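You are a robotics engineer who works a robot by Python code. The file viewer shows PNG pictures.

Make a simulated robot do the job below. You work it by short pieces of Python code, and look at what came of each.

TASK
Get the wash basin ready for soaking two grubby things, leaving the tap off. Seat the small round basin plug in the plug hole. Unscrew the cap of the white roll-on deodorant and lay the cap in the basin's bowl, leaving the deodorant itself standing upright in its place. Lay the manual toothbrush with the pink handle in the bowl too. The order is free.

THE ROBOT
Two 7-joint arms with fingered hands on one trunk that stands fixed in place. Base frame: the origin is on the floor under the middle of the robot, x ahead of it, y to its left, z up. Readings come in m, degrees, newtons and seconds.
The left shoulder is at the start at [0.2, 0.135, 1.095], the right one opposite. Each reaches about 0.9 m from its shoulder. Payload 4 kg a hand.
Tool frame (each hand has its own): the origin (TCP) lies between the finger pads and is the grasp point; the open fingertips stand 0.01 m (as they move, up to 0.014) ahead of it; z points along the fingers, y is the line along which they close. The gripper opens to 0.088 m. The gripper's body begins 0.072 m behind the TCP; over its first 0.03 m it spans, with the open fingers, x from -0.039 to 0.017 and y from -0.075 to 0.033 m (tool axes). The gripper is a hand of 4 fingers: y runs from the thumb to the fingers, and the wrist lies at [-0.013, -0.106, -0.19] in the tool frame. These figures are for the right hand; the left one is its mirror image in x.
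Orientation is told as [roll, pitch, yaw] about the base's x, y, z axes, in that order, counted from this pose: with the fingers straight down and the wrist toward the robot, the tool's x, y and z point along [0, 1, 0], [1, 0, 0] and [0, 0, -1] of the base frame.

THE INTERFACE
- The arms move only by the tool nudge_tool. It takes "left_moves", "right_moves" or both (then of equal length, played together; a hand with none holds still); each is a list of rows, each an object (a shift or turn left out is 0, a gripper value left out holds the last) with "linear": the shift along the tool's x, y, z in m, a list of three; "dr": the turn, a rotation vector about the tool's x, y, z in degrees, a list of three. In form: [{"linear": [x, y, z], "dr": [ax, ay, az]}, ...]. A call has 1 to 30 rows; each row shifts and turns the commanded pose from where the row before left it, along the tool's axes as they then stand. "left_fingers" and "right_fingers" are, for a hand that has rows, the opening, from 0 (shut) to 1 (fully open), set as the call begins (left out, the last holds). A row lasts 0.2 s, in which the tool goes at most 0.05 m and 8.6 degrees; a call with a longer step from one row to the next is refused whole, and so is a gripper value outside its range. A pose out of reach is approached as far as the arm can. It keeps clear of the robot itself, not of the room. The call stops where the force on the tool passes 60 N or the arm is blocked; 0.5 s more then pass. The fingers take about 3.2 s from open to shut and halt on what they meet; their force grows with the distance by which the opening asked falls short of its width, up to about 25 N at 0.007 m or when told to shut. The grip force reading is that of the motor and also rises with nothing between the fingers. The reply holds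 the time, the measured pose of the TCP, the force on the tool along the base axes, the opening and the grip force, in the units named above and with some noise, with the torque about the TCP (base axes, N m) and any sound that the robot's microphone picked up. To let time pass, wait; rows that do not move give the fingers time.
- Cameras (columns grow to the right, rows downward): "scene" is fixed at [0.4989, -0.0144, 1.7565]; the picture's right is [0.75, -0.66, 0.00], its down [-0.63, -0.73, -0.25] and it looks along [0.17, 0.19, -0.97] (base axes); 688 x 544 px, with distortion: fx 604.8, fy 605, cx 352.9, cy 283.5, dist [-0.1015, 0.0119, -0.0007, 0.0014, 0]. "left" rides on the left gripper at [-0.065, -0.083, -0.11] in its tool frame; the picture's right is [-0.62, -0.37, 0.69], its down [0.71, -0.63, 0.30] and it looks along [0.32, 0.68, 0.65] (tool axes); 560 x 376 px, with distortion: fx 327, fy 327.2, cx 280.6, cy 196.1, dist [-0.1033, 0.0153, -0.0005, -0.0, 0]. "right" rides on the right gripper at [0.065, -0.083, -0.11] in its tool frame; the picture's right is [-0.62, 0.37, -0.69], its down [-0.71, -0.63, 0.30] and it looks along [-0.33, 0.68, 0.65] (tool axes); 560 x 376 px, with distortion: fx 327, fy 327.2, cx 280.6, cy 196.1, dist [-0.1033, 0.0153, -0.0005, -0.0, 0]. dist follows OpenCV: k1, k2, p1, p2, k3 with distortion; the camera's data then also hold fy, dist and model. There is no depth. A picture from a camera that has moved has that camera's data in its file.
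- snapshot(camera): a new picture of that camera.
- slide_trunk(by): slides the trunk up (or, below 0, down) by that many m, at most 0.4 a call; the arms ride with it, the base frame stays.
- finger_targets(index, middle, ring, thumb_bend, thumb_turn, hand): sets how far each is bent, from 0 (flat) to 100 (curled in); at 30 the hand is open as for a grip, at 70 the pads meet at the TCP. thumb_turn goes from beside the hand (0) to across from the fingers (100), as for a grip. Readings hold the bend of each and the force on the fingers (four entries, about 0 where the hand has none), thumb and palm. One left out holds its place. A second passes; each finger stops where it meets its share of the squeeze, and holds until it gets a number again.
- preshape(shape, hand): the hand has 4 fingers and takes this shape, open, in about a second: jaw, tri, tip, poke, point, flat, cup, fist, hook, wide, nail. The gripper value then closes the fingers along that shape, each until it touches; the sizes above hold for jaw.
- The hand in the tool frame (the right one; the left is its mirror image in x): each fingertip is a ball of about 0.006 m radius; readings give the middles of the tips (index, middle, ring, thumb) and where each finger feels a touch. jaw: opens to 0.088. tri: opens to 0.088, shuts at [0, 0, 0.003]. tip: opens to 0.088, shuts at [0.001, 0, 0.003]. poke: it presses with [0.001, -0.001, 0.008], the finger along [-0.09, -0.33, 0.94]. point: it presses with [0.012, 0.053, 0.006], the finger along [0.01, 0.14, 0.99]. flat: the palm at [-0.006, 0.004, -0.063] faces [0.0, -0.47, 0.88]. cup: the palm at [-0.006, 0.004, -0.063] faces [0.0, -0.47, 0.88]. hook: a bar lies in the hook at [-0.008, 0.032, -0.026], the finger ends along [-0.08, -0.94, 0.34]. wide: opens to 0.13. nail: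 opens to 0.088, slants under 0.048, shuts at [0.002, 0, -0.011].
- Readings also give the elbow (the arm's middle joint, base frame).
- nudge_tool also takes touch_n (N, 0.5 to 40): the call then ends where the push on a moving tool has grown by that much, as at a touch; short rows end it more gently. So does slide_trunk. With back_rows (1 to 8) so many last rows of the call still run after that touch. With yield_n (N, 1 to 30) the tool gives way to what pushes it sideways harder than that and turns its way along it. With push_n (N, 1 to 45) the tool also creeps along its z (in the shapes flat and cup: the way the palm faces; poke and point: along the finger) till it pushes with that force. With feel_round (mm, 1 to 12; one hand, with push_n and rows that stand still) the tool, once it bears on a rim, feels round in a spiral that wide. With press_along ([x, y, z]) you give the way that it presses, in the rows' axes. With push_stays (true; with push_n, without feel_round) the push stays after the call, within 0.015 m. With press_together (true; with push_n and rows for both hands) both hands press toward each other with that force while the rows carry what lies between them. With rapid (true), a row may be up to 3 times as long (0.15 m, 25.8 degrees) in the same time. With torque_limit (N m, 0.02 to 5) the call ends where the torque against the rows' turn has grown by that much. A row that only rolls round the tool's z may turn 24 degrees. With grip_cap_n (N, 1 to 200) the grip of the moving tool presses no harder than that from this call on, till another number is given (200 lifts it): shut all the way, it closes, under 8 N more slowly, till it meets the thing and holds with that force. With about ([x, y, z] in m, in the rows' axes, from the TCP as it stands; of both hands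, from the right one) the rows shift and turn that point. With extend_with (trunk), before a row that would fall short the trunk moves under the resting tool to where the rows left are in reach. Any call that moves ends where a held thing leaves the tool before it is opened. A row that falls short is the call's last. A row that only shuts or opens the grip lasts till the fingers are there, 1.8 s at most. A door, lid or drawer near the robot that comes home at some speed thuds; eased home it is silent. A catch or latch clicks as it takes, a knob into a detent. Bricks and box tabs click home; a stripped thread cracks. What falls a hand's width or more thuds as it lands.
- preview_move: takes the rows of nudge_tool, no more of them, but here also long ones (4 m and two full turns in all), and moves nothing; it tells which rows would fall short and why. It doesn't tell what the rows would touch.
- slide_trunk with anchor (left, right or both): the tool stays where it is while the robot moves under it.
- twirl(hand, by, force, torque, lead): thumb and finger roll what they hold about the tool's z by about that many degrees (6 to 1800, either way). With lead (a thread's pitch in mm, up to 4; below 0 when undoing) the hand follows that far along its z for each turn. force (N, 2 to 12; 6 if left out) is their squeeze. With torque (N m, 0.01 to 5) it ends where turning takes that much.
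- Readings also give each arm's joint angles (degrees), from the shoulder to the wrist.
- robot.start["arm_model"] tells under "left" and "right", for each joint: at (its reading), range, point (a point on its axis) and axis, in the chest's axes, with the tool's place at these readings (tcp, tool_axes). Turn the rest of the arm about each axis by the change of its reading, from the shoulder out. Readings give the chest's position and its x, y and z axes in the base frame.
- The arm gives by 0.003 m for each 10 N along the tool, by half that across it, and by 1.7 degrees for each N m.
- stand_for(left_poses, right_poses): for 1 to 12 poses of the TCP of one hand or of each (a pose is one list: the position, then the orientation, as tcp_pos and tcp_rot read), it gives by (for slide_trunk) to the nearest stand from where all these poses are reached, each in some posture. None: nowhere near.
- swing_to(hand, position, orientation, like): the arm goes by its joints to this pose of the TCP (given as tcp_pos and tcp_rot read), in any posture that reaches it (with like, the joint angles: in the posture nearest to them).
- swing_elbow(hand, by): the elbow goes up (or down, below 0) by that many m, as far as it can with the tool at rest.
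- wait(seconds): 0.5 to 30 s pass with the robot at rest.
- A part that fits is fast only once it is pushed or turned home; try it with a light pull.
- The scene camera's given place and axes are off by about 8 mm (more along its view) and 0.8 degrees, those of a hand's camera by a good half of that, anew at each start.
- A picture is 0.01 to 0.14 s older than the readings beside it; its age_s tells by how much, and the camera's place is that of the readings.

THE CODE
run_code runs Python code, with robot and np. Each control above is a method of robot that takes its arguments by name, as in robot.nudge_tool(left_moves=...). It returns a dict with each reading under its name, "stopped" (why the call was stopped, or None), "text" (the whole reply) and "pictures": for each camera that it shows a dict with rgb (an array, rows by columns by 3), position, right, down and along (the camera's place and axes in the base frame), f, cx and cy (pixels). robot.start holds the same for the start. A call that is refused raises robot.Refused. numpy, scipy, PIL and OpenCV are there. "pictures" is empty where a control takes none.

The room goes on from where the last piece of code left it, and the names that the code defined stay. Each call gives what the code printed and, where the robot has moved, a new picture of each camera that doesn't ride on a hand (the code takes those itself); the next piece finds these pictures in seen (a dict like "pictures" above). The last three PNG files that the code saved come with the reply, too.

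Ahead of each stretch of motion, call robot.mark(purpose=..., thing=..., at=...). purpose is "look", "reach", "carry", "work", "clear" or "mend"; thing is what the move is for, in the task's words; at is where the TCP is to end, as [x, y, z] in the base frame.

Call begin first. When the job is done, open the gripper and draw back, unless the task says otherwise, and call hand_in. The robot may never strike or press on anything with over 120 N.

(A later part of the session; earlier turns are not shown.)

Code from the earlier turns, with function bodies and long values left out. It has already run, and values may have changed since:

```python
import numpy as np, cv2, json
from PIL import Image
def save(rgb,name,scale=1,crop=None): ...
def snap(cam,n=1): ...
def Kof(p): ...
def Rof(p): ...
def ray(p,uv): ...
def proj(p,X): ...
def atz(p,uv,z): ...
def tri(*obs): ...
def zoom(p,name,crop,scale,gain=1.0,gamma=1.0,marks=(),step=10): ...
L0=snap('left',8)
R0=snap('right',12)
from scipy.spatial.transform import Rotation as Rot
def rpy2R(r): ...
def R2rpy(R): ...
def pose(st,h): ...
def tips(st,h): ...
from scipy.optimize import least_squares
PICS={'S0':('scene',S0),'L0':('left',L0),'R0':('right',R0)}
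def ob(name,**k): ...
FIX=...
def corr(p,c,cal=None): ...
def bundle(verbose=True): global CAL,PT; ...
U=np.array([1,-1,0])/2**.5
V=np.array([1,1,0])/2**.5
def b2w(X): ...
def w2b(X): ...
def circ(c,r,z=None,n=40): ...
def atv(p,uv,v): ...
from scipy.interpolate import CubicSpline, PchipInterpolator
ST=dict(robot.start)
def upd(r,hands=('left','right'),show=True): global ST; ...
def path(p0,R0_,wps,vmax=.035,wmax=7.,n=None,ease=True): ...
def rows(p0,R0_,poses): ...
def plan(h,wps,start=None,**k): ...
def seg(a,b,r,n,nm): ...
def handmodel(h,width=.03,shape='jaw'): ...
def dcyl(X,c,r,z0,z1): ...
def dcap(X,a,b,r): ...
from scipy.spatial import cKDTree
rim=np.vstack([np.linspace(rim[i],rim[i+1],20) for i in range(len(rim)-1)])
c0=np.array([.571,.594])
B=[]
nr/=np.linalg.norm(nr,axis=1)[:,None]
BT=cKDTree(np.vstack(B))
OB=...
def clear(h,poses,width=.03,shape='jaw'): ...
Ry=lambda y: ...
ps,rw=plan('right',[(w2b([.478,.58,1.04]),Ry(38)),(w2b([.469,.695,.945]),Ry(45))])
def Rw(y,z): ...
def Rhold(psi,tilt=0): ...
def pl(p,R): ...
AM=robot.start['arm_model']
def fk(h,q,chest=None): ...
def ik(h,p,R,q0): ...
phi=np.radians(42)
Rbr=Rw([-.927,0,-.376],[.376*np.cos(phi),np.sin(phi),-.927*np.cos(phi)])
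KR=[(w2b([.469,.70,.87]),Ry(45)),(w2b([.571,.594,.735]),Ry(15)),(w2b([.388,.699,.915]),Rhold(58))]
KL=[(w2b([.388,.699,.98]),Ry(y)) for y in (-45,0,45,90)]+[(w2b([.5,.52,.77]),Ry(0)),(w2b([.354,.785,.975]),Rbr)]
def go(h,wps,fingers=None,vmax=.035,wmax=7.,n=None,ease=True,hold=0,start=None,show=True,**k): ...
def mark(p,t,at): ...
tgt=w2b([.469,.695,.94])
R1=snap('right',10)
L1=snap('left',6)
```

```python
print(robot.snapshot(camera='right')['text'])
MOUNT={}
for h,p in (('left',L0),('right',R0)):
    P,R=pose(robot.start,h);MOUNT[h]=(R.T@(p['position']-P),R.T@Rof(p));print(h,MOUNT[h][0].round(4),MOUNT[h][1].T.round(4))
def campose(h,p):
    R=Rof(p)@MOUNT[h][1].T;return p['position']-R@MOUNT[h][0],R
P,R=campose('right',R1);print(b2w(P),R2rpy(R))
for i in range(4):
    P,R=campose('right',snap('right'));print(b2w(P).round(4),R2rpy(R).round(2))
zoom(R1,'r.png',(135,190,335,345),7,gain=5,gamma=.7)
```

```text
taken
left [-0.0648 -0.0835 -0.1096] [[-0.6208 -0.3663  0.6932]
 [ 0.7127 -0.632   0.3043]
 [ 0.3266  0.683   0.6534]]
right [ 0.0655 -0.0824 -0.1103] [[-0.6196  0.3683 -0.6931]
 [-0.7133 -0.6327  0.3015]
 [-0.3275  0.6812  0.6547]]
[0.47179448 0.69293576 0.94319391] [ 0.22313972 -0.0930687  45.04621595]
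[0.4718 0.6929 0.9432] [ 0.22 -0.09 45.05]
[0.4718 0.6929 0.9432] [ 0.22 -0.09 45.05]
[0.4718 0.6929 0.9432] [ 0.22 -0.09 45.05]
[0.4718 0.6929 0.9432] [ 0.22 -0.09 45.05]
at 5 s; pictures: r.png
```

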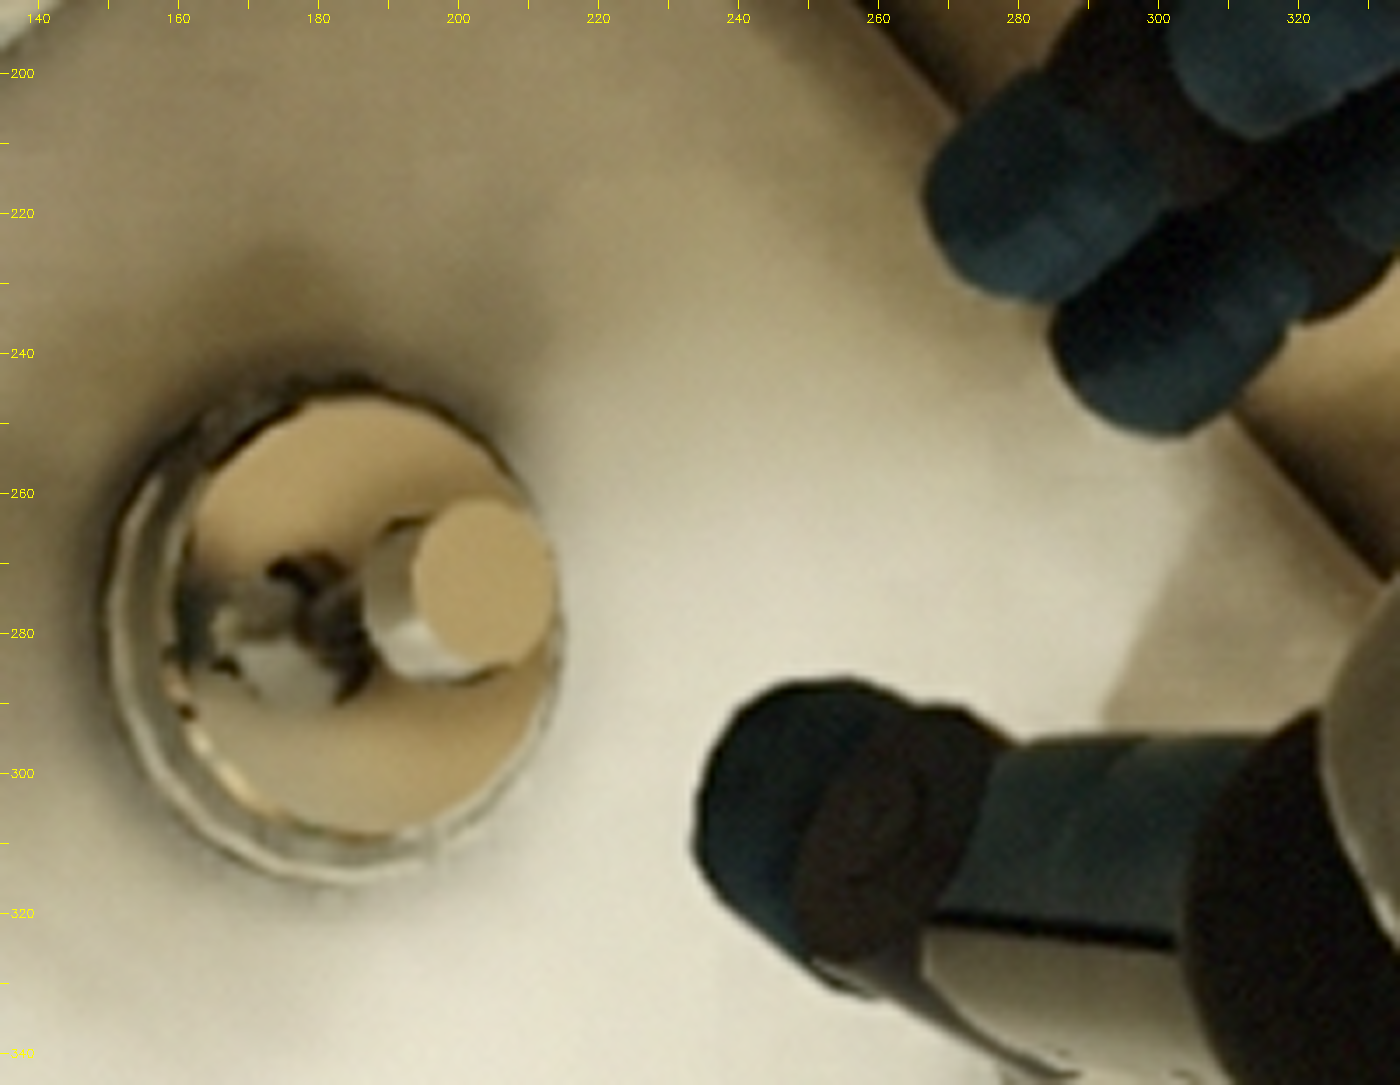

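```python
PICS['R1']=('right',R1);PICS['L1']=('left',L1)
ob('knob',R1=(203.7,272.7))
P,R=campose('right',R1);t1=P+np.array(ST['right_fingertips'])@R.T
FIX+=[('R1',t1[0],(281,217.5),2),('R1',t1[1],(299.5,237),2),('L1',t1[0],(417.3,59),1),('L1',t1[1],(416.7,51),1),('L1',t1[3],(447,45),2)]
bundle()
print()
for n in ('knob','drain','captop'): print(n,b2w(PT[n]).round(4))
R1c=corr(R1,'right');k=PT['knob'];c=PT['captop']
M=np.vstack([circ(k,.007,n=16),circ(k,.007,k[2]-.008,n=16),circ(k,.02,k[2]-.016),circ(k,.022,k[2]-.024),circ(c,.0195,c[2]),circ(c,.0213,.951),circ(c,.021,.852)])
zoom(R1c,'r.png',(30,0,330,340),4,gain=5,gamma=.7,marks=proj(R1c,M))
```

```text
scene [ 0.0043 -0.0016 -0.0086] [-0.6   0.22  0.31]
left [-0.0015  0.0032 -0.0002] [ 0.16 -0.23 -0.16]
right [-0.0056 -0.0001  0.0062] [0.08 0.22 0.24]
btn [ 1.0887 -0.0314  0.9717] [0.0044 0.0016 0.0037] [('S0', [-0.0, -0.0]), ('R0', [0.0, 0.0])]
captop [0.7696 0.218  0.9992] [0.0019 0.0008 0.0024] [('S0', [-0.0, 0.2]), ('L0', [-0.1, 0.0])]
cup [0.8097 0.2647 0.9499] [0.0048 0.0023 0.0069] [('S0', [0.0, 0.4]), ('L0', [-0.4, 0.0])]
dot [ 1.0901 -0.0327  0.946 ] [0.0045 0.0017 0.0039] [('S0', [-0.1, -0.0]), ('R0', [0.1, 0.1])]
drain [0.8253 0.0136 0.7142] [0.0027 0.0015 0.0043] [('S0', [-0.2, 0.2]), ('L0', [0.2, 0.3]), ('R0', [0.4, -0.3])]
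f1 [ 0.6698 -0.3052  0.    ] [0.0037 0.0043 0.003 ] [('S0', [0.0, -0.3]), ('R0', [0.1, 0.3])]
f2 [ 9.823e-01 -6.193e-01 -1.000e-04] [0.0045 0.0052 0.003 ] [('S0', [-0.1, 0.1]), ('R0', [0.1, -0.1])]
headbase [0.8064 0.3135 0.9931] [0.0048 0.0026 0.0063] [('S0', [-0.1, -0.4]), ('L0', [0.4, -0.1])]
headend [0.806  0.3294 1.0227] [0.0046 0.0026 0.0058] [('S0', [0.1, 0.2]), ('L0', [-0.2, 0.0])]
knob [0.8287 0.161  0.8727] [0.0024 0.0007 0.0034] [('S0', [0.8, 0.3]), ('L0', [-0.1, -0.5]), ('R1', [-0.3, -0.3])]
led [ 1.0905 -0.0325  0.9208] [0.0046 0.0017 0.0042] [('S0', [-0.1, -0.0]), ('R0', [0.1, 0.1])]
lever [0.8347 0.0174 0.9834] [0.005  0.0024 0.0061] [('S0', [1.4, 0.4]), ('R0', [-1.0, -0.3])]
pinktop [0.8076 0.2915 0.9543] [0.0023 0.0011 0.003 ] [('S0', [0.0, 0.0]), ('L0', [-0.0, 0.0])]
spout [0.8403 0.0215 0.9207] [0.0057 0.0027 0.0079] [('S0', [1.2, 0.3]), ('R0', [-1.0, -0.3])]
t1 [0.7126 0.4271 0.8438] [0.003  0.0028 0.0067] [('S0', [-0.0, -0.2]), ('L0', [0.2, -0.0])]
t2 [0.6678 0.4697 0.846 ] [0.003  0.0039 0.0084] [('S0', [-0.0, -0.1]), ('L0', [0.1, -0.0])]
t3 [0.6699 0.4687 0.5191] [0.0042 0.0056 0.0177] [('S0', [-0.0, 0.1]), ('L0', [-0.1, -0.0])]
t4 [0.7108 0.4246 0.5244] [0.0044 0.0043 0.0151] [('S0', [0.0, -0.0]), ('L0', [0.0, 0.0])]
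t5 [0.6722 0.4685 0.1879] [0.0055 0.0073 0.0298] [('S0', [-0.1, 0.2]), ('L0', [-0.2, -0.1])]
L0 [-0.3  0.2]; L0 [-0.2  0. ]; L0 [0.3 1.6]; L0 [0.2 0.4]; R0 [0.4 2.7]; R0 [-0.7 -1.3]; R0 [-3.  -0.4]; S0 [-1.1  0.1]; S0 [ 0.1 -0.9]; S0 [ 0.5 -1.6]; R1 [1.4 2.5]; R1 [ 1.1 -0.2]; L1 [ 0.2 -0.3]; L1 [0.2 0.5]; L1 [-1.4 -0.4]; 
knob [0.4722 0.6998 0.8727]
drain [0.574  0.5932 0.7142]
captop [0.3901 0.6984 0.9992]
at 5 s; pictures: r.png
```

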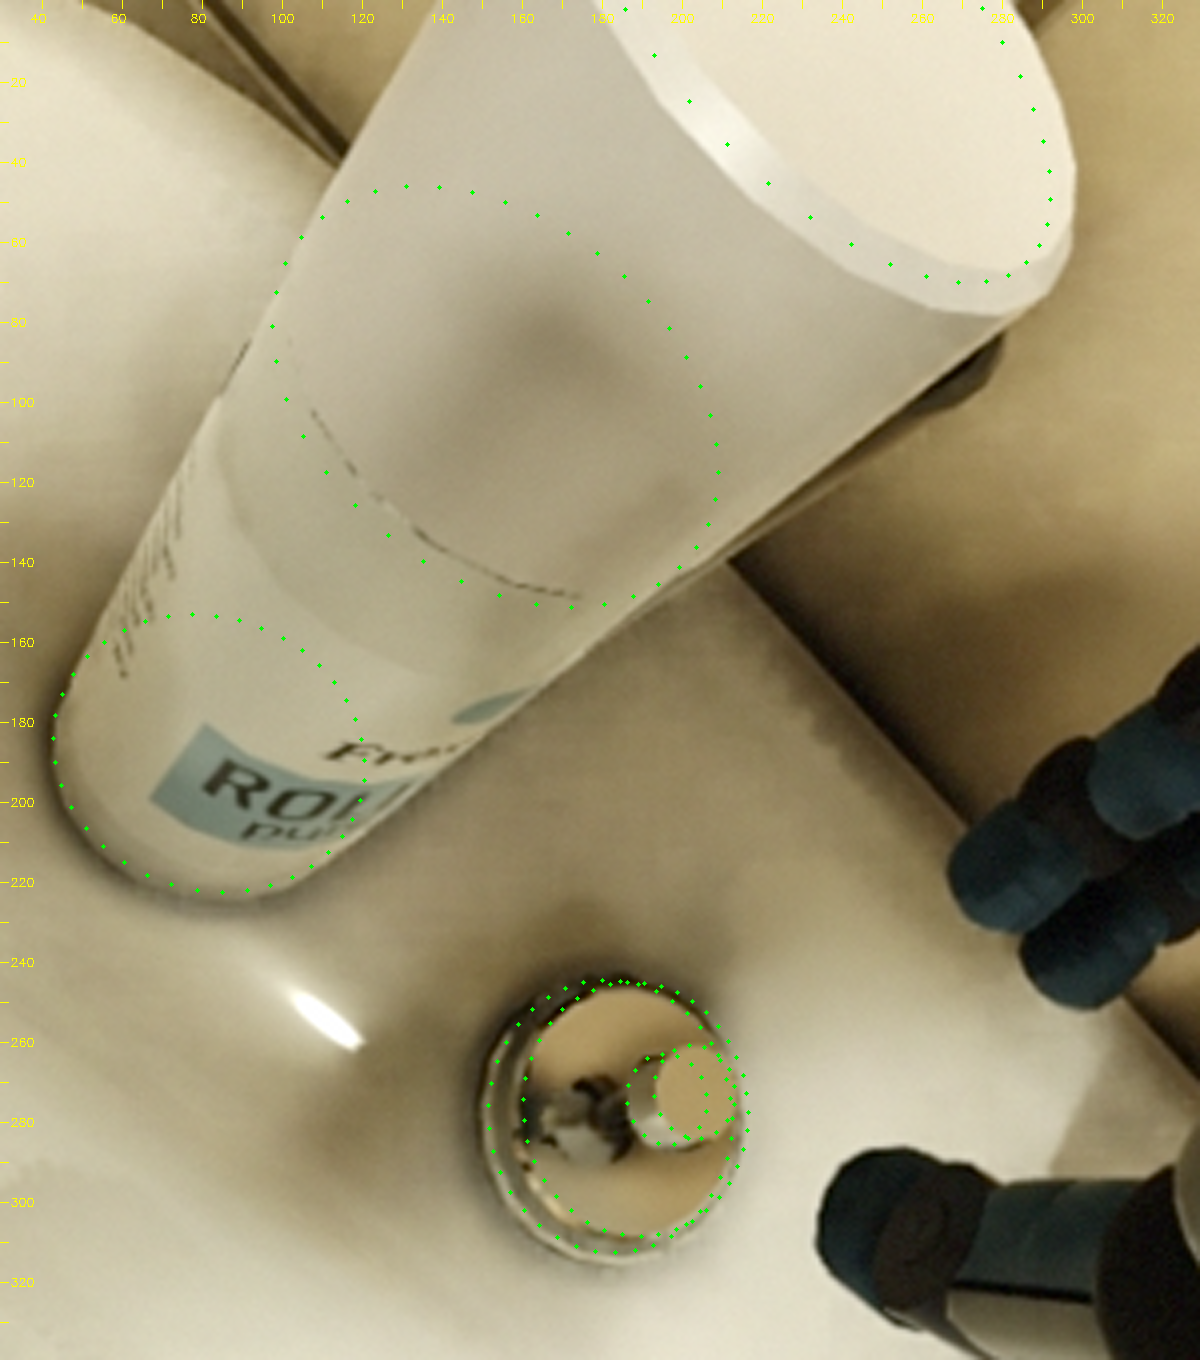

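```python
mark('reach','small round basin plug',w2b([.4715,.6995,.879]))
go('right',[(w2b([.4715,.6995,.879]),Ry(45))],vmax=.02,start=campose('right',R1),hold=1)
R2=snap('right',10);L2=snap('left',6);ST2=dict(ST)
P,R=campose('right',R2);print(b2w(P),R2rpy(R));t2=P+np.array(ST['right_fingertips'])@R.T
zoom(R2,'r.png',(170,180,370,345),7,gain=5,gamma=.7,marks=proj(corr(R2,'right'),np.vstack([t2,PT['knob']])))
zoom(L2,'l.png',(400,30,500,120),10,marks=proj(corr(L2,'left'),t2))
```

```text
t 6.7 stopped: None
   right_tcp_pos: [0.8283, 0.1637, 0.8777]
   right_tcp_rot: [-0.2, -0.1, 44.9]
   right_contact_force: [-0.4, 0.9, 0.3]
   right_ft_torque: [0.01, -0.01, 0.01]
   right_width: 0.0312
   right_grip_force: 0.1
   right_shape: tri
   right_bend: [57.0, 56.0, 95.0, 56.0, 100.0]
   right_finger forces: [0.0, 0.0, 0.0, 0.0, 0.0, 0.1]
   right_fingertips: [[0.0068, 0.02, 0.0026], [-0.0069, 0.0215, 0.0026], [-0.0206, -0.007, -0.046], [-0.0002, -0.0207, 0.0011]]
   right_joint angles: [-13.5, 60.4, 14.0, 70.1, 13.6, 17.1, -40.0]
   right_elbow: [0.5195, -0.0509, 1.2422]
   right joints allow a turn about the tool's z of: [100.0, -50.0]
   chest position: [0.2019, 0.0003, 1.0947]
uvz [0.4699 0.7014 0.8777]
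[0.4706982  0.70159886 0.87715282] [-0.29454325 -0.13921984 45.12402412]
at 7 s; pictures: scene, r.png, l.png
```

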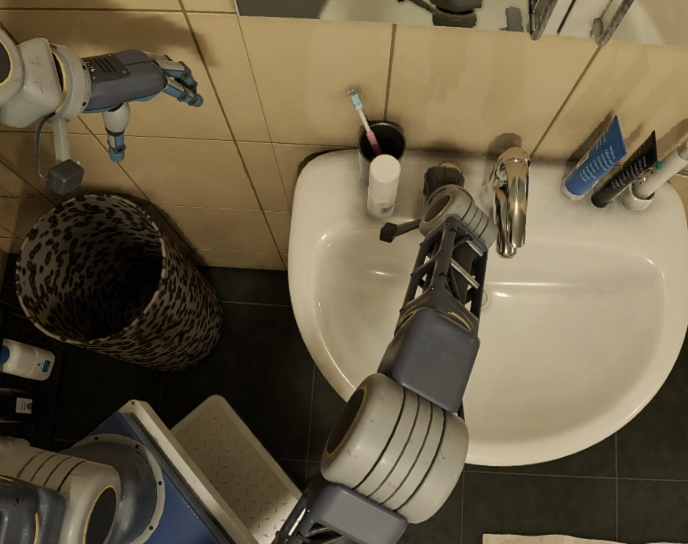

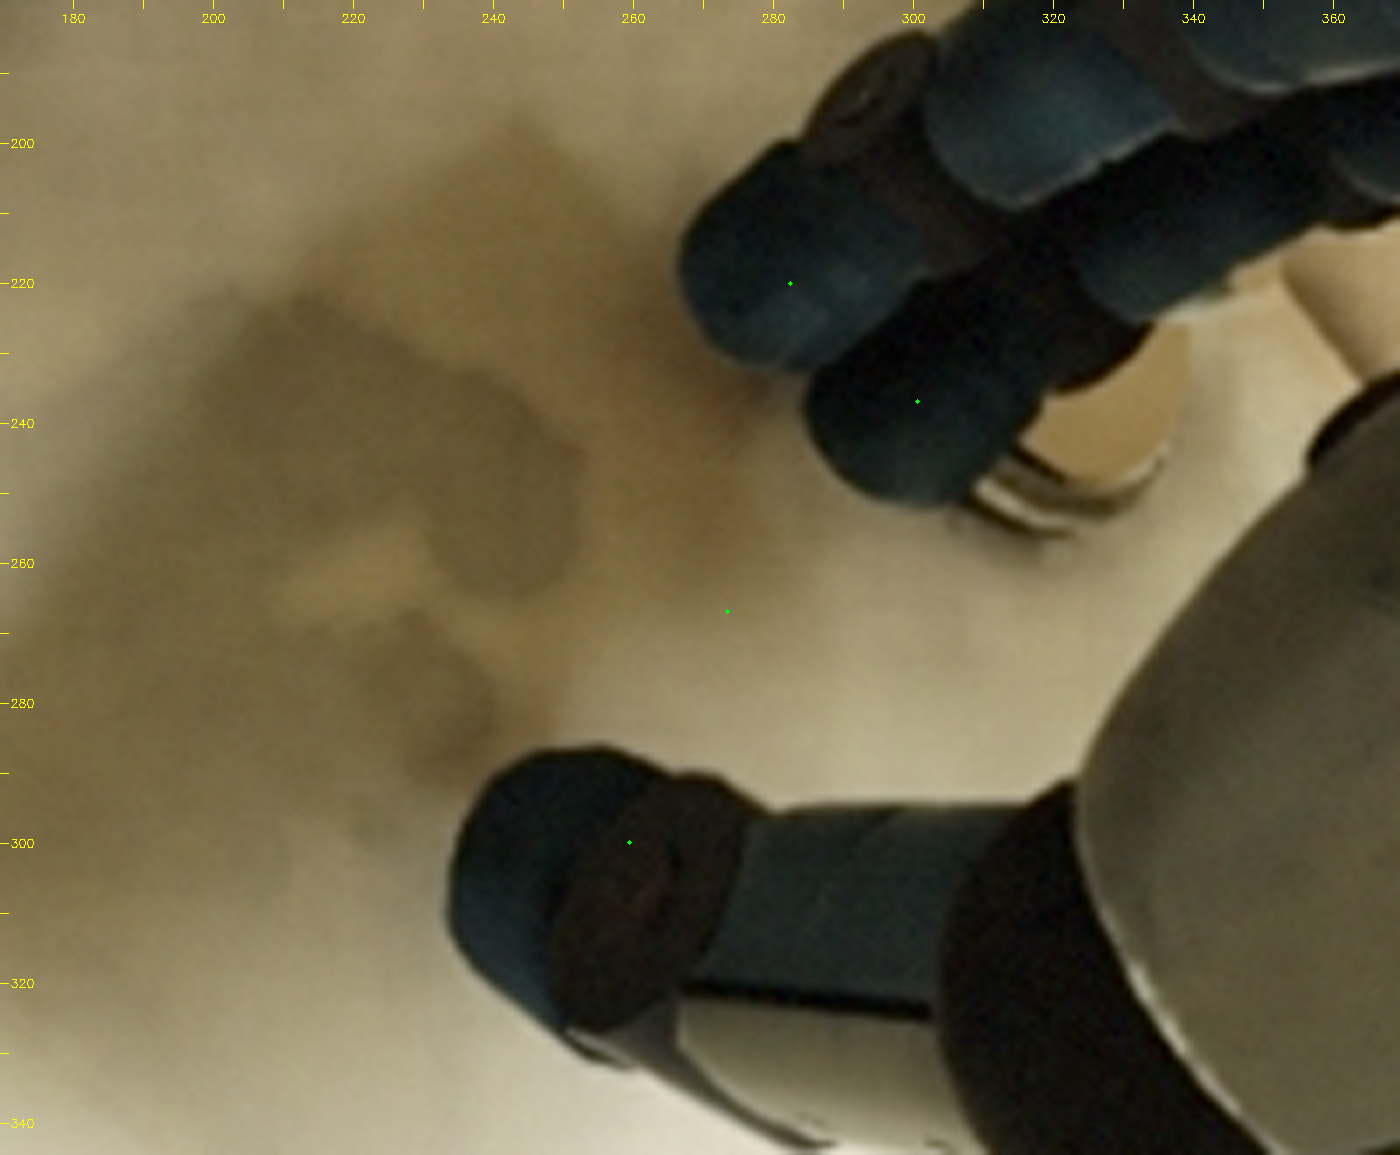

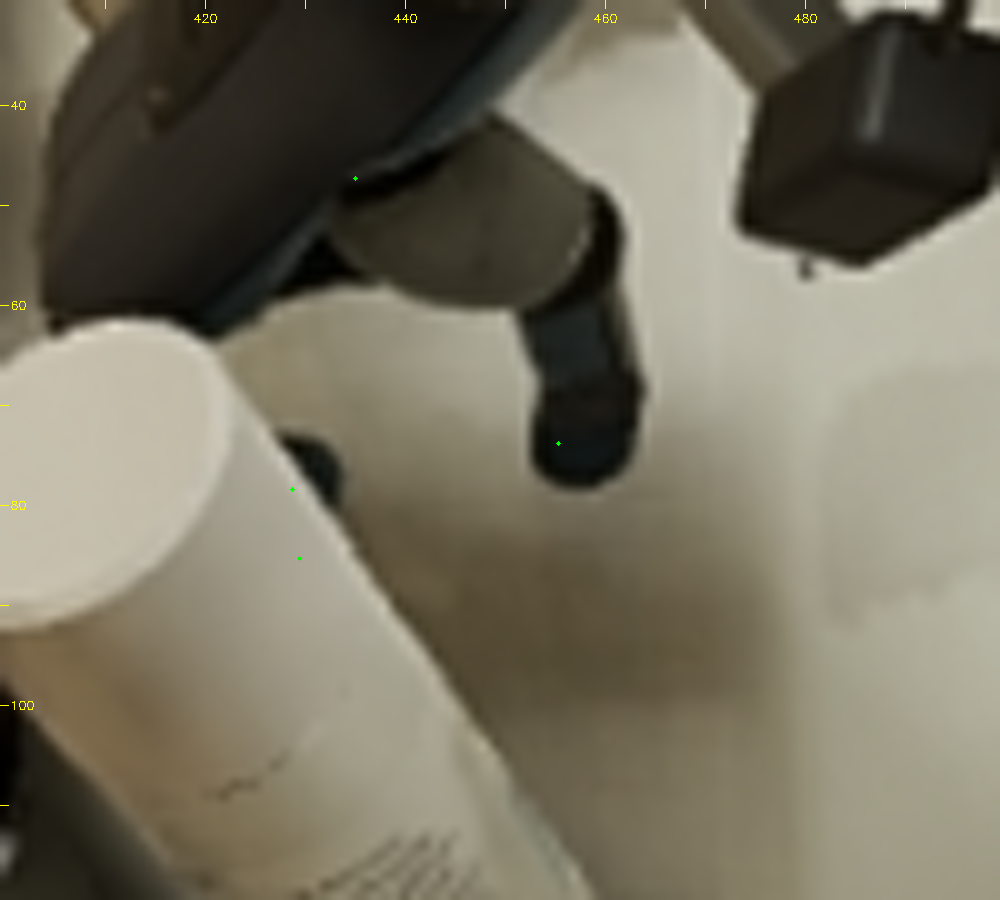

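```python
print(ST['text'])
R2=snap('right',10);S2=snap('scene',6);L2=snap('left',4)
R2c=corr(R2,'right')
edge=[(339,232),(338,238),(335.5,243.5),(331,248),(326,249.5),(338.5,227)]
E=np.array([atz(R2c,e,.8567) for e in edge])
s=least_squares(lambda c:np.linalg.norm(E[:,:2]-c,axis=1)-.0195,atz(R2c,(312,222),.8567)[:2]);k2=np.r_[s.x,.8727];print(b2w(k2),s.fun)
M=np.vstack([circ(k2,.007,n=16),circ(k2,.02,k2[2]-.016),circ(k2,.022,k2[2]-.024)])
zoom(R2,'r.png',(0,0,560,376),2.5,gain=4,gamma=.8,step=20,marks=proj(R2c,M))
zoom(S2,'s.png',(330,75,560,300),5,marks=proj(corr(S2,'scene'),M))
zoom(L2,'l.png',(280,0,560,200),4,marks=proj(corr(L2,'left'),M))
```

```text
clock: 6.7
left_tcp_pos: [0.5536, 0.3527, 1.2032]
left_tcp_rot: [0.0, 0.1, -0.1]
left_contact_force: [-0.4, -0.8, 0.4]
left_ft_torque: [-0.01, 0.01, 0.02]
left_width: 0.0876
left_grip_force: 0.1
left_shape: jaw
left_bend: [30.0, 30.0, 30.0, 30.0, 97.0]
left_finger forces: [0.0, 0.1, 0.0, 0.0, 0.0, 0.0]
left_fingertips: [[-0.0053, 0.0485, 0.0019], [0.0091, 0.05, 0.0032], [0.0231, 0.0498, 0.0001], [0.0005, -0.0511, 0.0018]]
left_joint angles: [37.7, -2.6, -5.1, 110.3, 32.9, 48.4, -59.9]
left_elbow: [0.2164, 0.1532, 1.4572]
right_tcp_pos: [0.8283, 0.1637, 0.8777]
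right_tcp_rot: [-0.2, -0.1, 44.9]
right_contact_force: [-0.4, 0.9, 0.3]
right_ft_torque: [0.01, -0.01, 0.01]
right_width: 0.0312
right_grip_force: 0.1
right_shape: tri
right_bend: [57.0, 56.0, 95.0, 56.0, 100.0]
right_finger forces: [0.0, 0.0, 0.0, 0.0, 0.0, 0.1]
right_fingertips: [[0.0068, 0.02, 0.0026], [-0.0069, 0.0215, 0.0026], [-0.0206, -0.007, -0.046], [-0.0002, -0.0207, 0.0011]]
right_joint angles: [-13.5, 60.4, 14.0, 70.1, 13.6, 17.1, -40.0]
right_elbow: [0.5195, -0.0509, 1.2422]
right joints allow a turn about the tool's z of: [100.0, -50.0]
trunk travel left (down, up): [-0.55, 0.22]
chest position: [0.2019, 0.0003, 1.0947]
chest axes: [[1.0, 0.0, -0.0015], [0.0, 1.0, -0.0003], [0.0015, 0.0003, 1.0]]
[0.49897542 0.76438573 0.8727    ] [ 2.47227498e-04  1.40963416e-04 -5.83406888e-05 -7.71199476e-05
  2.35050015e-06 -2.89707913e-04]
at 7 s; pictures: r.png, s.png, l.png
```

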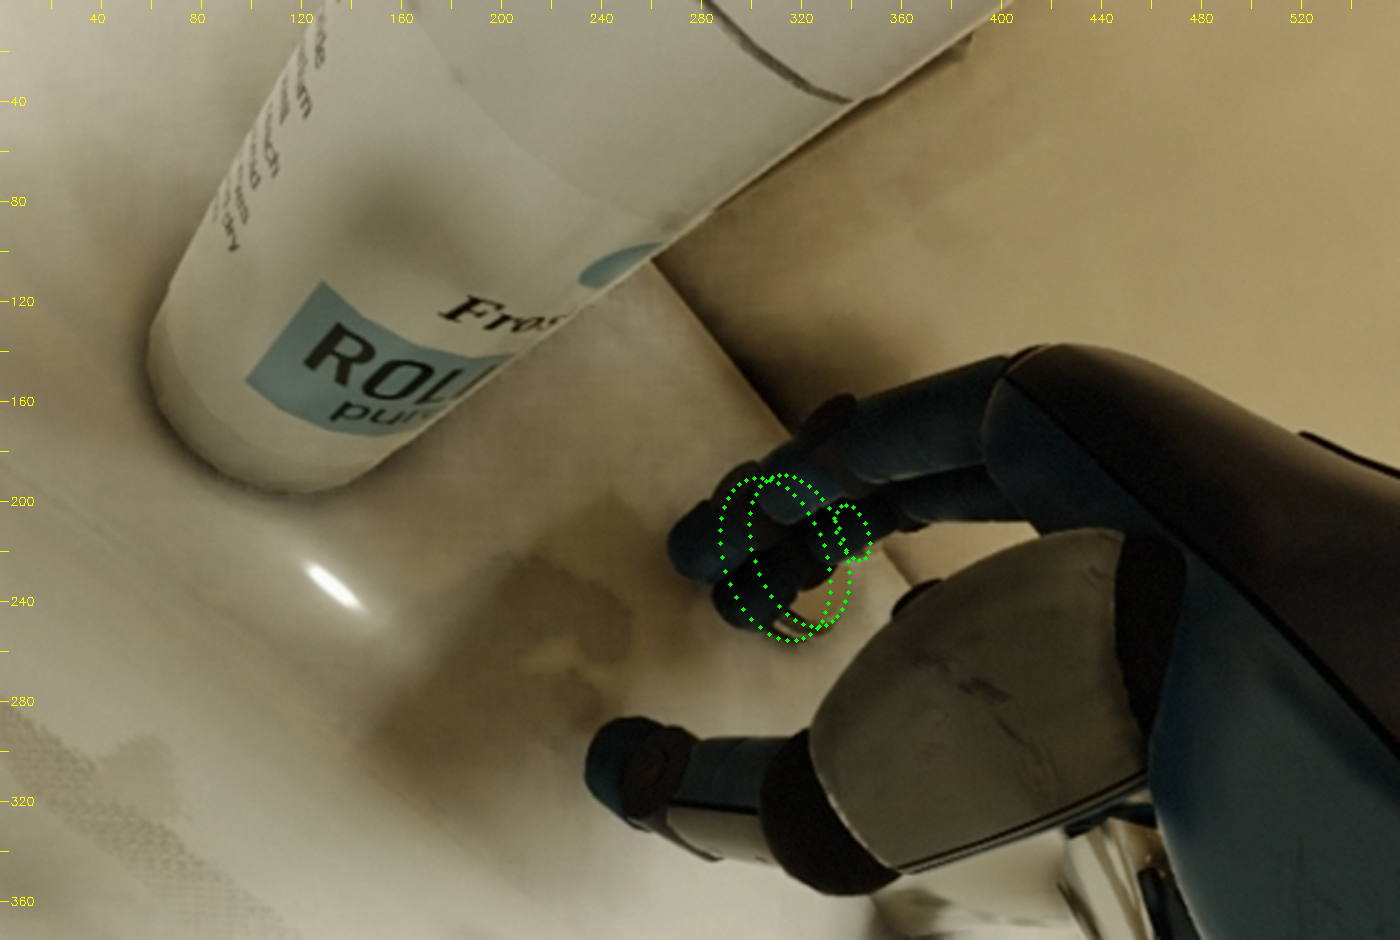

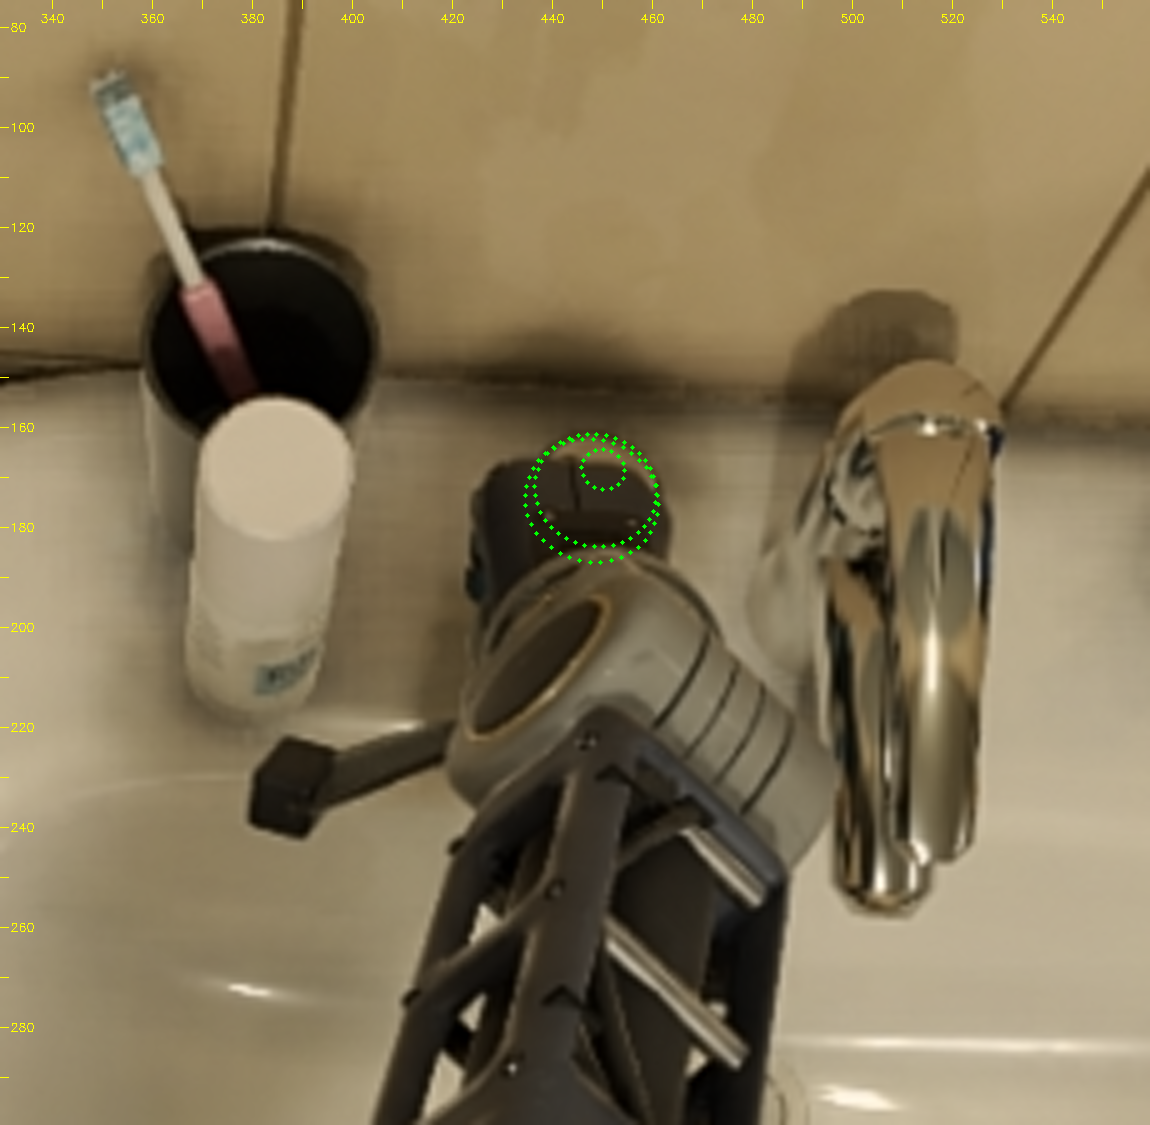

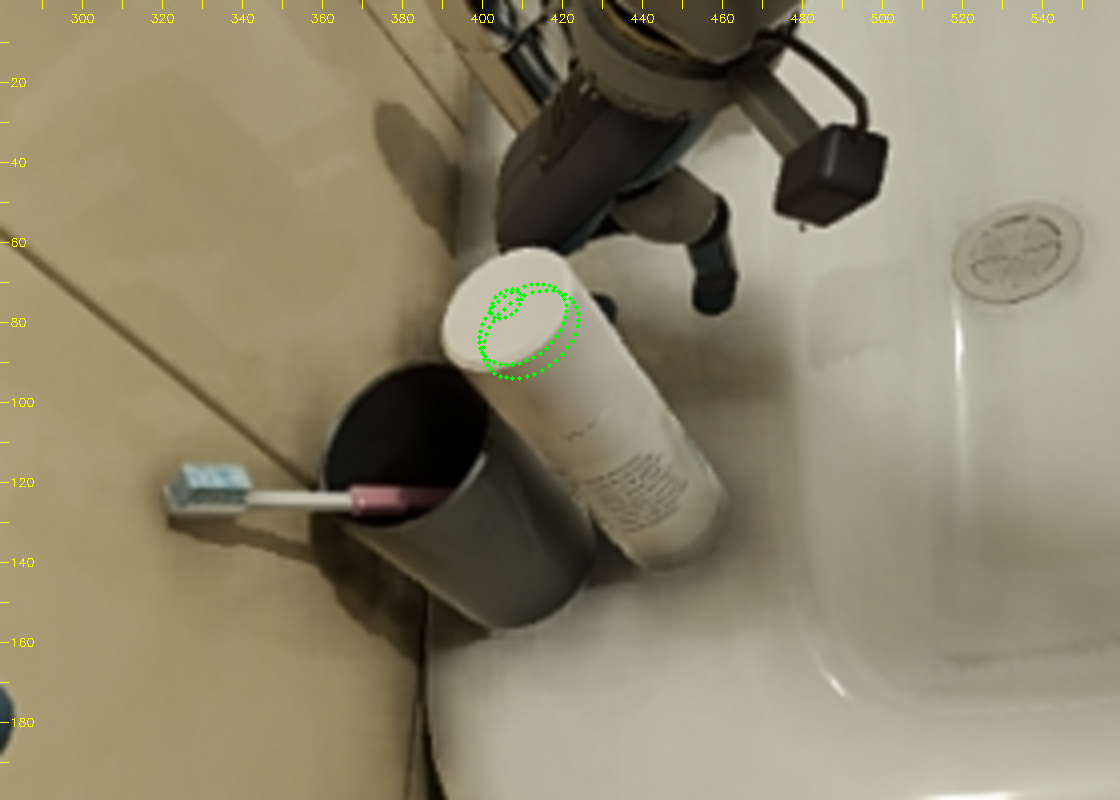

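```python
S2c,L2c=corr(S2,'scene'),corr(L2,'left');P,R=campose('right',R2)
for nm,o in dict(box=((S2c,(388,232)),(L2c,(487.5,43.5)))).items():
    X,e=tri(*o);print(nm,R.T@(X-P),e)
def drawsph(p,C,r,name,crop,scale,gain=1.3,gamma=1):
    zoom(p,name,crop,scale,gain=gain,gamma=gamma);a=np.array(Image.open(name))
    for c,rr in zip(C,r):
        d=(c-p['position'])@p['along']
        if d<.03: continue
        uv=proj(p,c);cv2.circle(a,(int((uv[0]-crop[0]+.5)*scale),int((uv[1]-crop[1]+.5)*scale)),int(rr*p['f']/d*scale),(0,255,0),1)
    Image.fromarray(a).save(name)
nm,C,r=handmodel('right',.03,'tri');C=P+C@R.T
T=seg((.576,.733,.85),(.576,.733,.975),.024,3,'t')+seg((.576,.72,.905),(.578,.62,.925),.014,5,'t')+seg((.576,.72,.975),(.578,.612,.987),.011,5,'t')
TC=w2b([t[1] for t in T]);Tr=[t[2] for t in T]
sel=[i for i,n in enumerate(nm) if n in('flange','wrist','cam')]
drawsph(S2c,np.vstack([C[sel],TC]),np.r_[r[sel],Tr],'s.png',(350,120,560,300),6)
drawsph(L2c,np.vstack([C]),np.r_[r],'l.png',(360,0,520,110),8)
drawsph(corr(L0,'left'),TC,Tr,'a.png',(360,0,500,80),6)
drawsph(corr(R0,'right'),TC,Tr,'b.png',(50,0,190,80),6,gain=4)
Image.fromarray(np.hstack([np.array(Image.open('a.png')),np.array(Image.open('b.png'))])).save('r.png')
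for uv in [(262,104),(290,137),(315,168),(358,225)]: print('wall foot',b2w(atz(R2c,uv,.85)).round(4))
```

```text
box [ 0.07110251 -0.0952218  -0.12484609] [0.0003, 0.0003]
wall foot [0.4232 0.8018 0.85  ]
wall foot [0.4526 0.8035 0.85  ]
wall foot [0.4819 0.8041 0.85  ]
wall foot [0.5405 0.8026 0.85  ]
at 7 s; pictures: a.png, b.png, r.png
```

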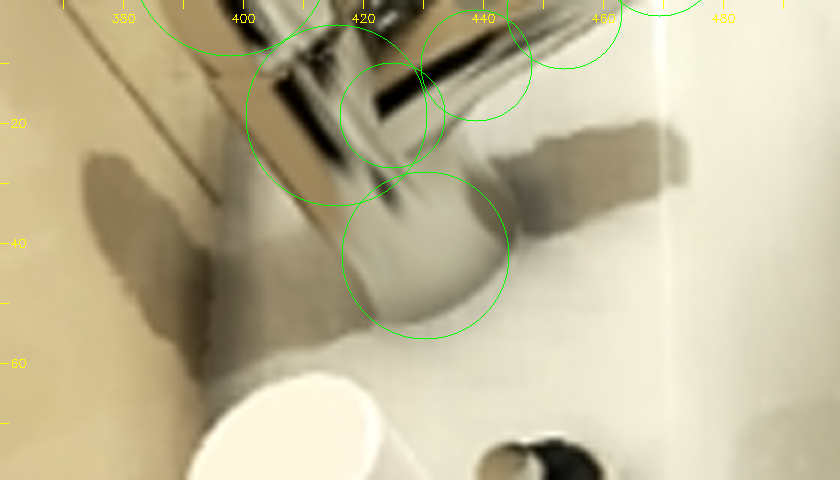

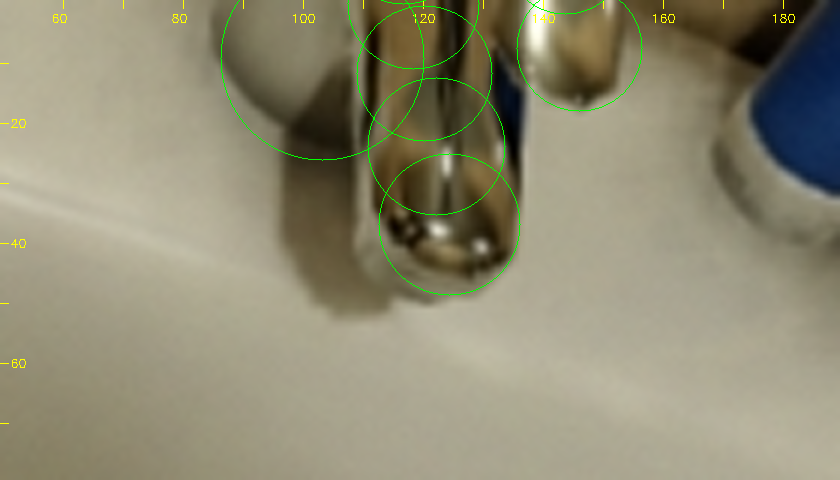

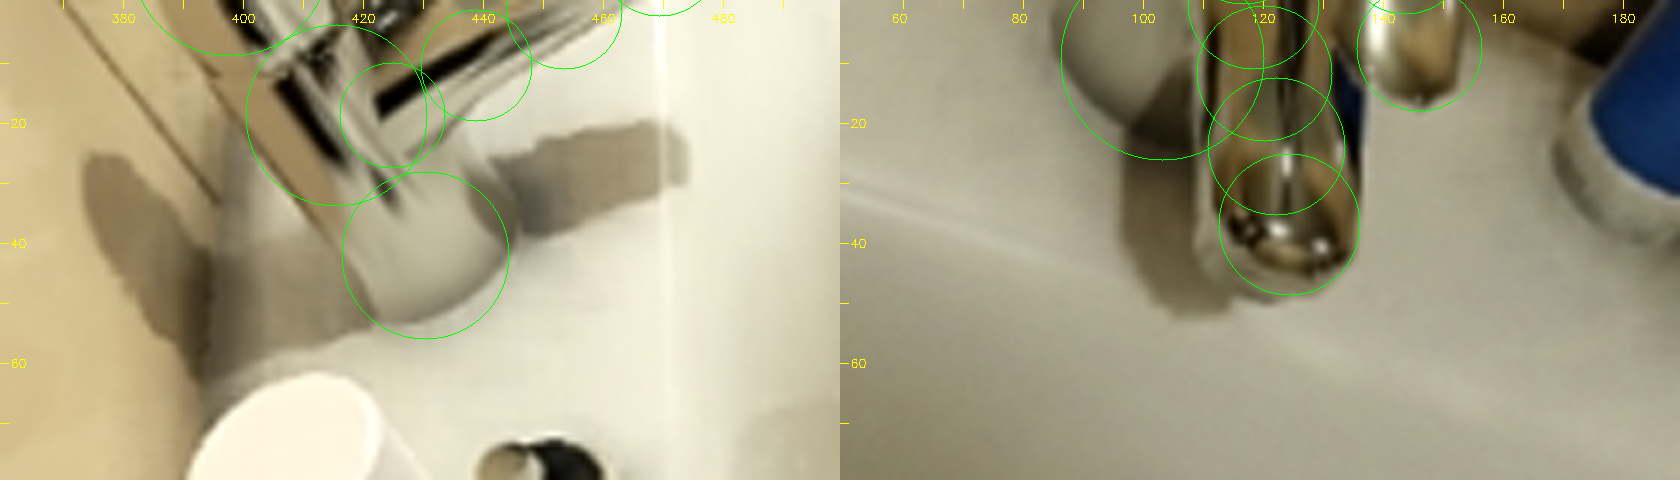

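View /workdir/runs/start0/s.png

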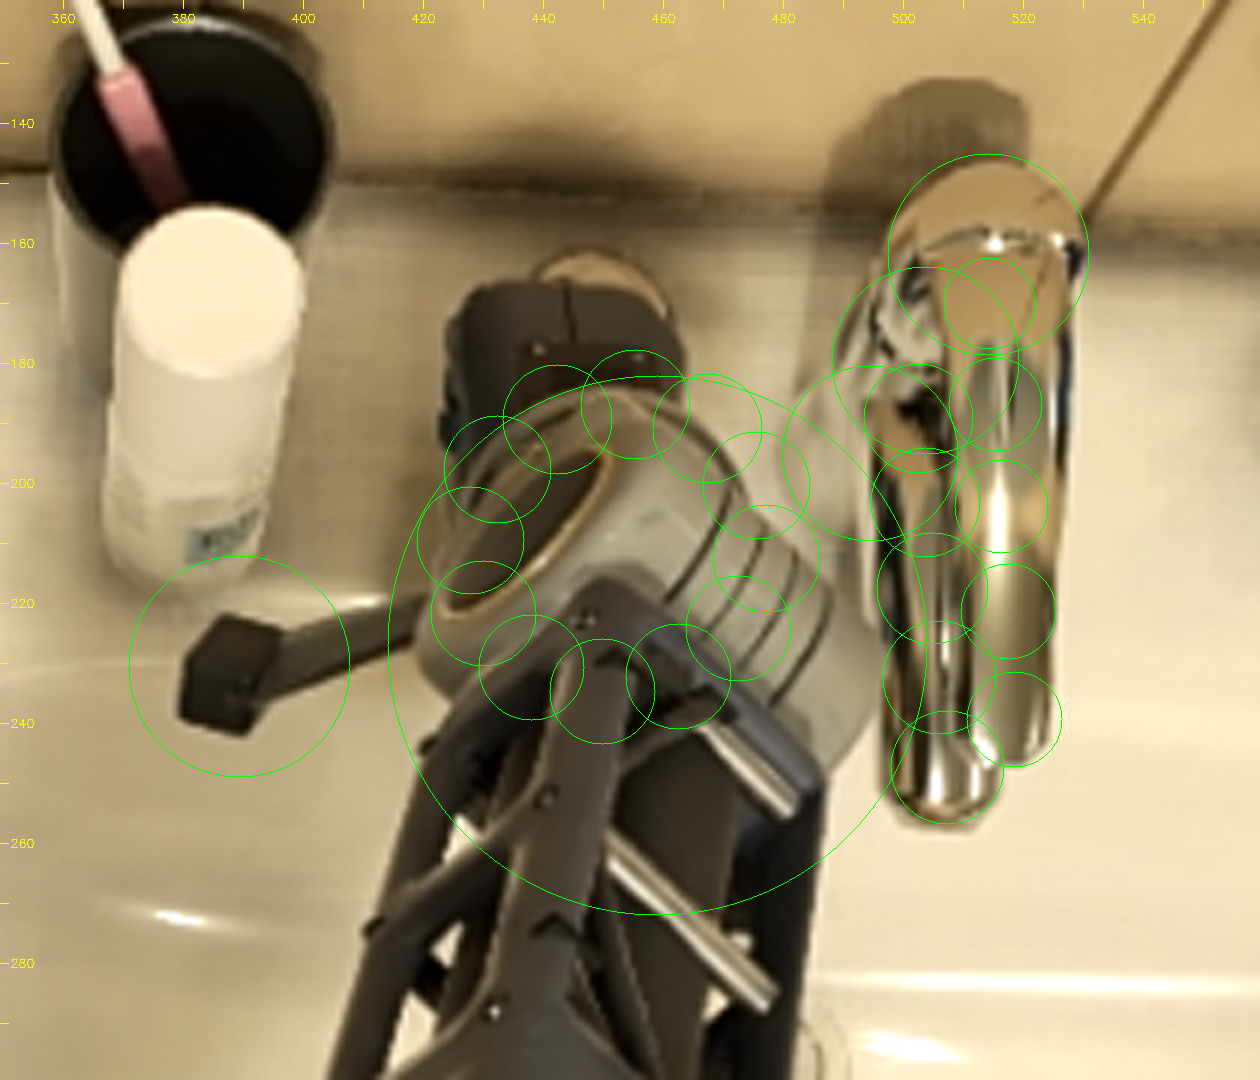

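View /workdir/runs/start0/l.png

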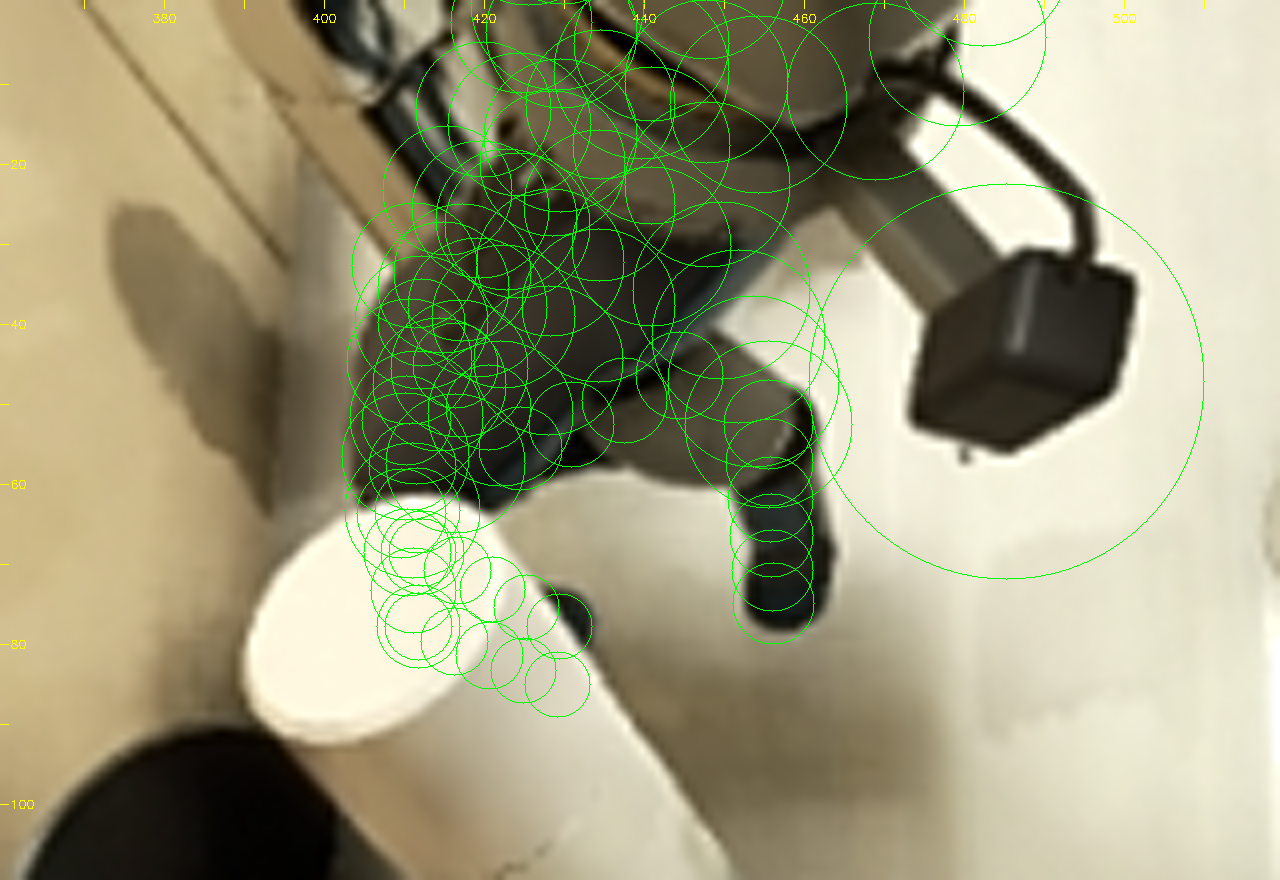

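```python
L1c=corr(L1,'left');P1,Rr1=campose('right',R1)
def inplane(p,uv,P,R,x):
    o,d=ray(p,uv);o=R.T@(o-P);d=R.T@d;return (o+d*(x-o[0])/d[0]).round(4)
print('mid PIP outer',inplane(L1c,(389.5,47),P1,Rr1,-.009),'idx PIP outer',inplane(L1c,(395.5,54.5),P1,Rr1,.010),'MCP',inplane(L1c,(386.3,27),P1,Rr1,.005),inplane(L1c,(387.5,33),P1,Rr1,.012))
zoom(L1,'l.png',(375,0,465,70),14,gain=1.6,gamma=.6)
def handmodel(h,width=.03,shape='jaw'):
    S=[];y=width/2+.006
    for i,(xb,xt) in enumerate([(.012,.005),(-.009,-.009),(-.030,-.023)]):
        xp=min(max(xb,-.028),.008)
        S+=seg((xp,.021,-.068),(xp,-.05,-.115),.0115,7,'palm')+seg((xp,.015,-.082),(xp,-.035,-.135),.011,5,'back')
        if (shape=='tri' and i==2) or (shape=='tip' and i>0):
            S+=seg((xb,.02,-.066),(xb,.015,-.025),.008,4,'curl')+seg((xb,.015,-.025),(xt,-.01,-.028),.008,4,'curl')
        else:
            k=(.5*(xb+xt),(.027 if i==1 else .023)+.27*width,-.026)
            S+=seg((xb,.024,-.064),k,.0075,4,'fing')+seg(k,(xt,y,.003),.0065,5,'fing')
    S+=seg((0,-.015,-.066),(0,-.025-.2*width,-.047),.014,4,'thumb')+seg((0,-.03-.2*width,-.04),(0,-y,.003),.0075,6,'thumb')
    a=np.array([0,.6,.8]);b=np.array([0,.8,-.6])
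    for t in np.linspace(0,2*np.pi,16,endpoint=False): S.append(('flange',np.array([-.013,-.058,-.127])+.028*(np.cos(t)*b+np.sin(t)*np.array([1,0,0])),.011))
    S+=[('wrist',np.array([-.013,-.106,-.19]),.052),('wrist',np.array([-.013,-.08,-.156]),.042),('cam',np.array([.071,-.095,-.125]),.016),('cam',np.array([.066,-.085,-.112]),.012)]+seg((.02,-.07,-.125),(.065,-.092,-.125),.009,5,'camarm')
    m=np.array([1,1,1]) if h=='right' else np.array([-1,1,1])
    return [s[0] for s in S],np.array([s[1]*m for s in S]),np.array([s[2] for s in S])
OB['wall']=lambda X:.8035-X[:,1]
OB['deo']=lambda X:dcyl(X,(.39,.6985),.0215,.85,.999)
OB['tap']=lambda X:np.minimum.reduce([dcyl(X,(.576,.733),.024,.85,.99),dcap(X,(.576,.73,.905),(.577,.62,.922),.016),dcap(X,(.576,.73,.975),(.577,.612,.987),.013)])
def Rt(yaw,lean=0,side=0): return Rot.from_rotvec(V*np.radians(side)).as_matrix()@Rot.from_rotvec(U*np.radians(lean)).as_matrix()@Ry(yaw)
for yaw in (38,42,45,49):
  for lean in (0,4,7):
    c=clear('right',[(w2b([.499,.7645,.871]),Rt(yaw,lean))],.026,'tri');print(yaw,lean,{k:c[k][:2] for k in('wall','deo','tap')})
print(b2w(Rt(45,5)[:,2]))
```

```text
mid PIP outer [-0.009   0.0523 -0.023 ] idx PIP outer [ 0.01    0.0411 -0.0237] MCP [ 0.005   0.0302 -0.072 ] [ 0.012   0.0301 -0.068 ]
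38 0 {'wall': (-0.001, 'fing'), 'deo': (-0.004, 'cam'), 'tap': (0.017, 'palm')}
38 4 {'wall': (0.001, 'fing'), 'deo': (0.001, 'cam'), 'tap': (0.016, 'palm')}
38 7 {'wall': (0.002, 'fing'), 'deo': (0.006, 'cam'), 'tap': (0.016, 'palm')}
42 0 {'wall': (-0.002, 'fing'), 'deo': (0.004, 'cam'), 'tap': (0.015, 'flange')}
42 4 {'wall': (-0.0, 'fing'), 'deo': (0.01, 'cam'), 'tap': (0.015, 'palm')}
42 7 {'wall': (0.001, 'fing'), 'deo': (0.014, 'cam'), 'tap': (0.015, 'palm')}
45 0 {'wall': (-0.003, 'fing'), 'deo': (0.01, 'cam'), 'tap': (0.011, 'flange')}
45 4 {'wall': (-0.001, 'fing'), 'deo': (0.016, 'cam'), 'tap': (0.014, 'palm')}
45 7 {'wall': (0.001, 'fing'), 'deo': (0.02, 'cam'), 'tap': (0.014, 'palm')}
49 0 {'wall': (-0.003, 'fing'), 'deo': (0.019, 'cam'), 'tap': (0.007, 'flange')}
49 4 {'wall': (-0.001, 'fing'), 'deo': (0.024, 'cam'), 'tap': (0.01, 'flange')}
49 7 {'wall': (0.0, 'fing'), 'deo': (0.028, 'cam'), 'tap': (0.01, 'flange')}
[-1.02167199e-18  8.71557427e-02 -9.96194698e-01]
at 7 s; pictures: l.png
```

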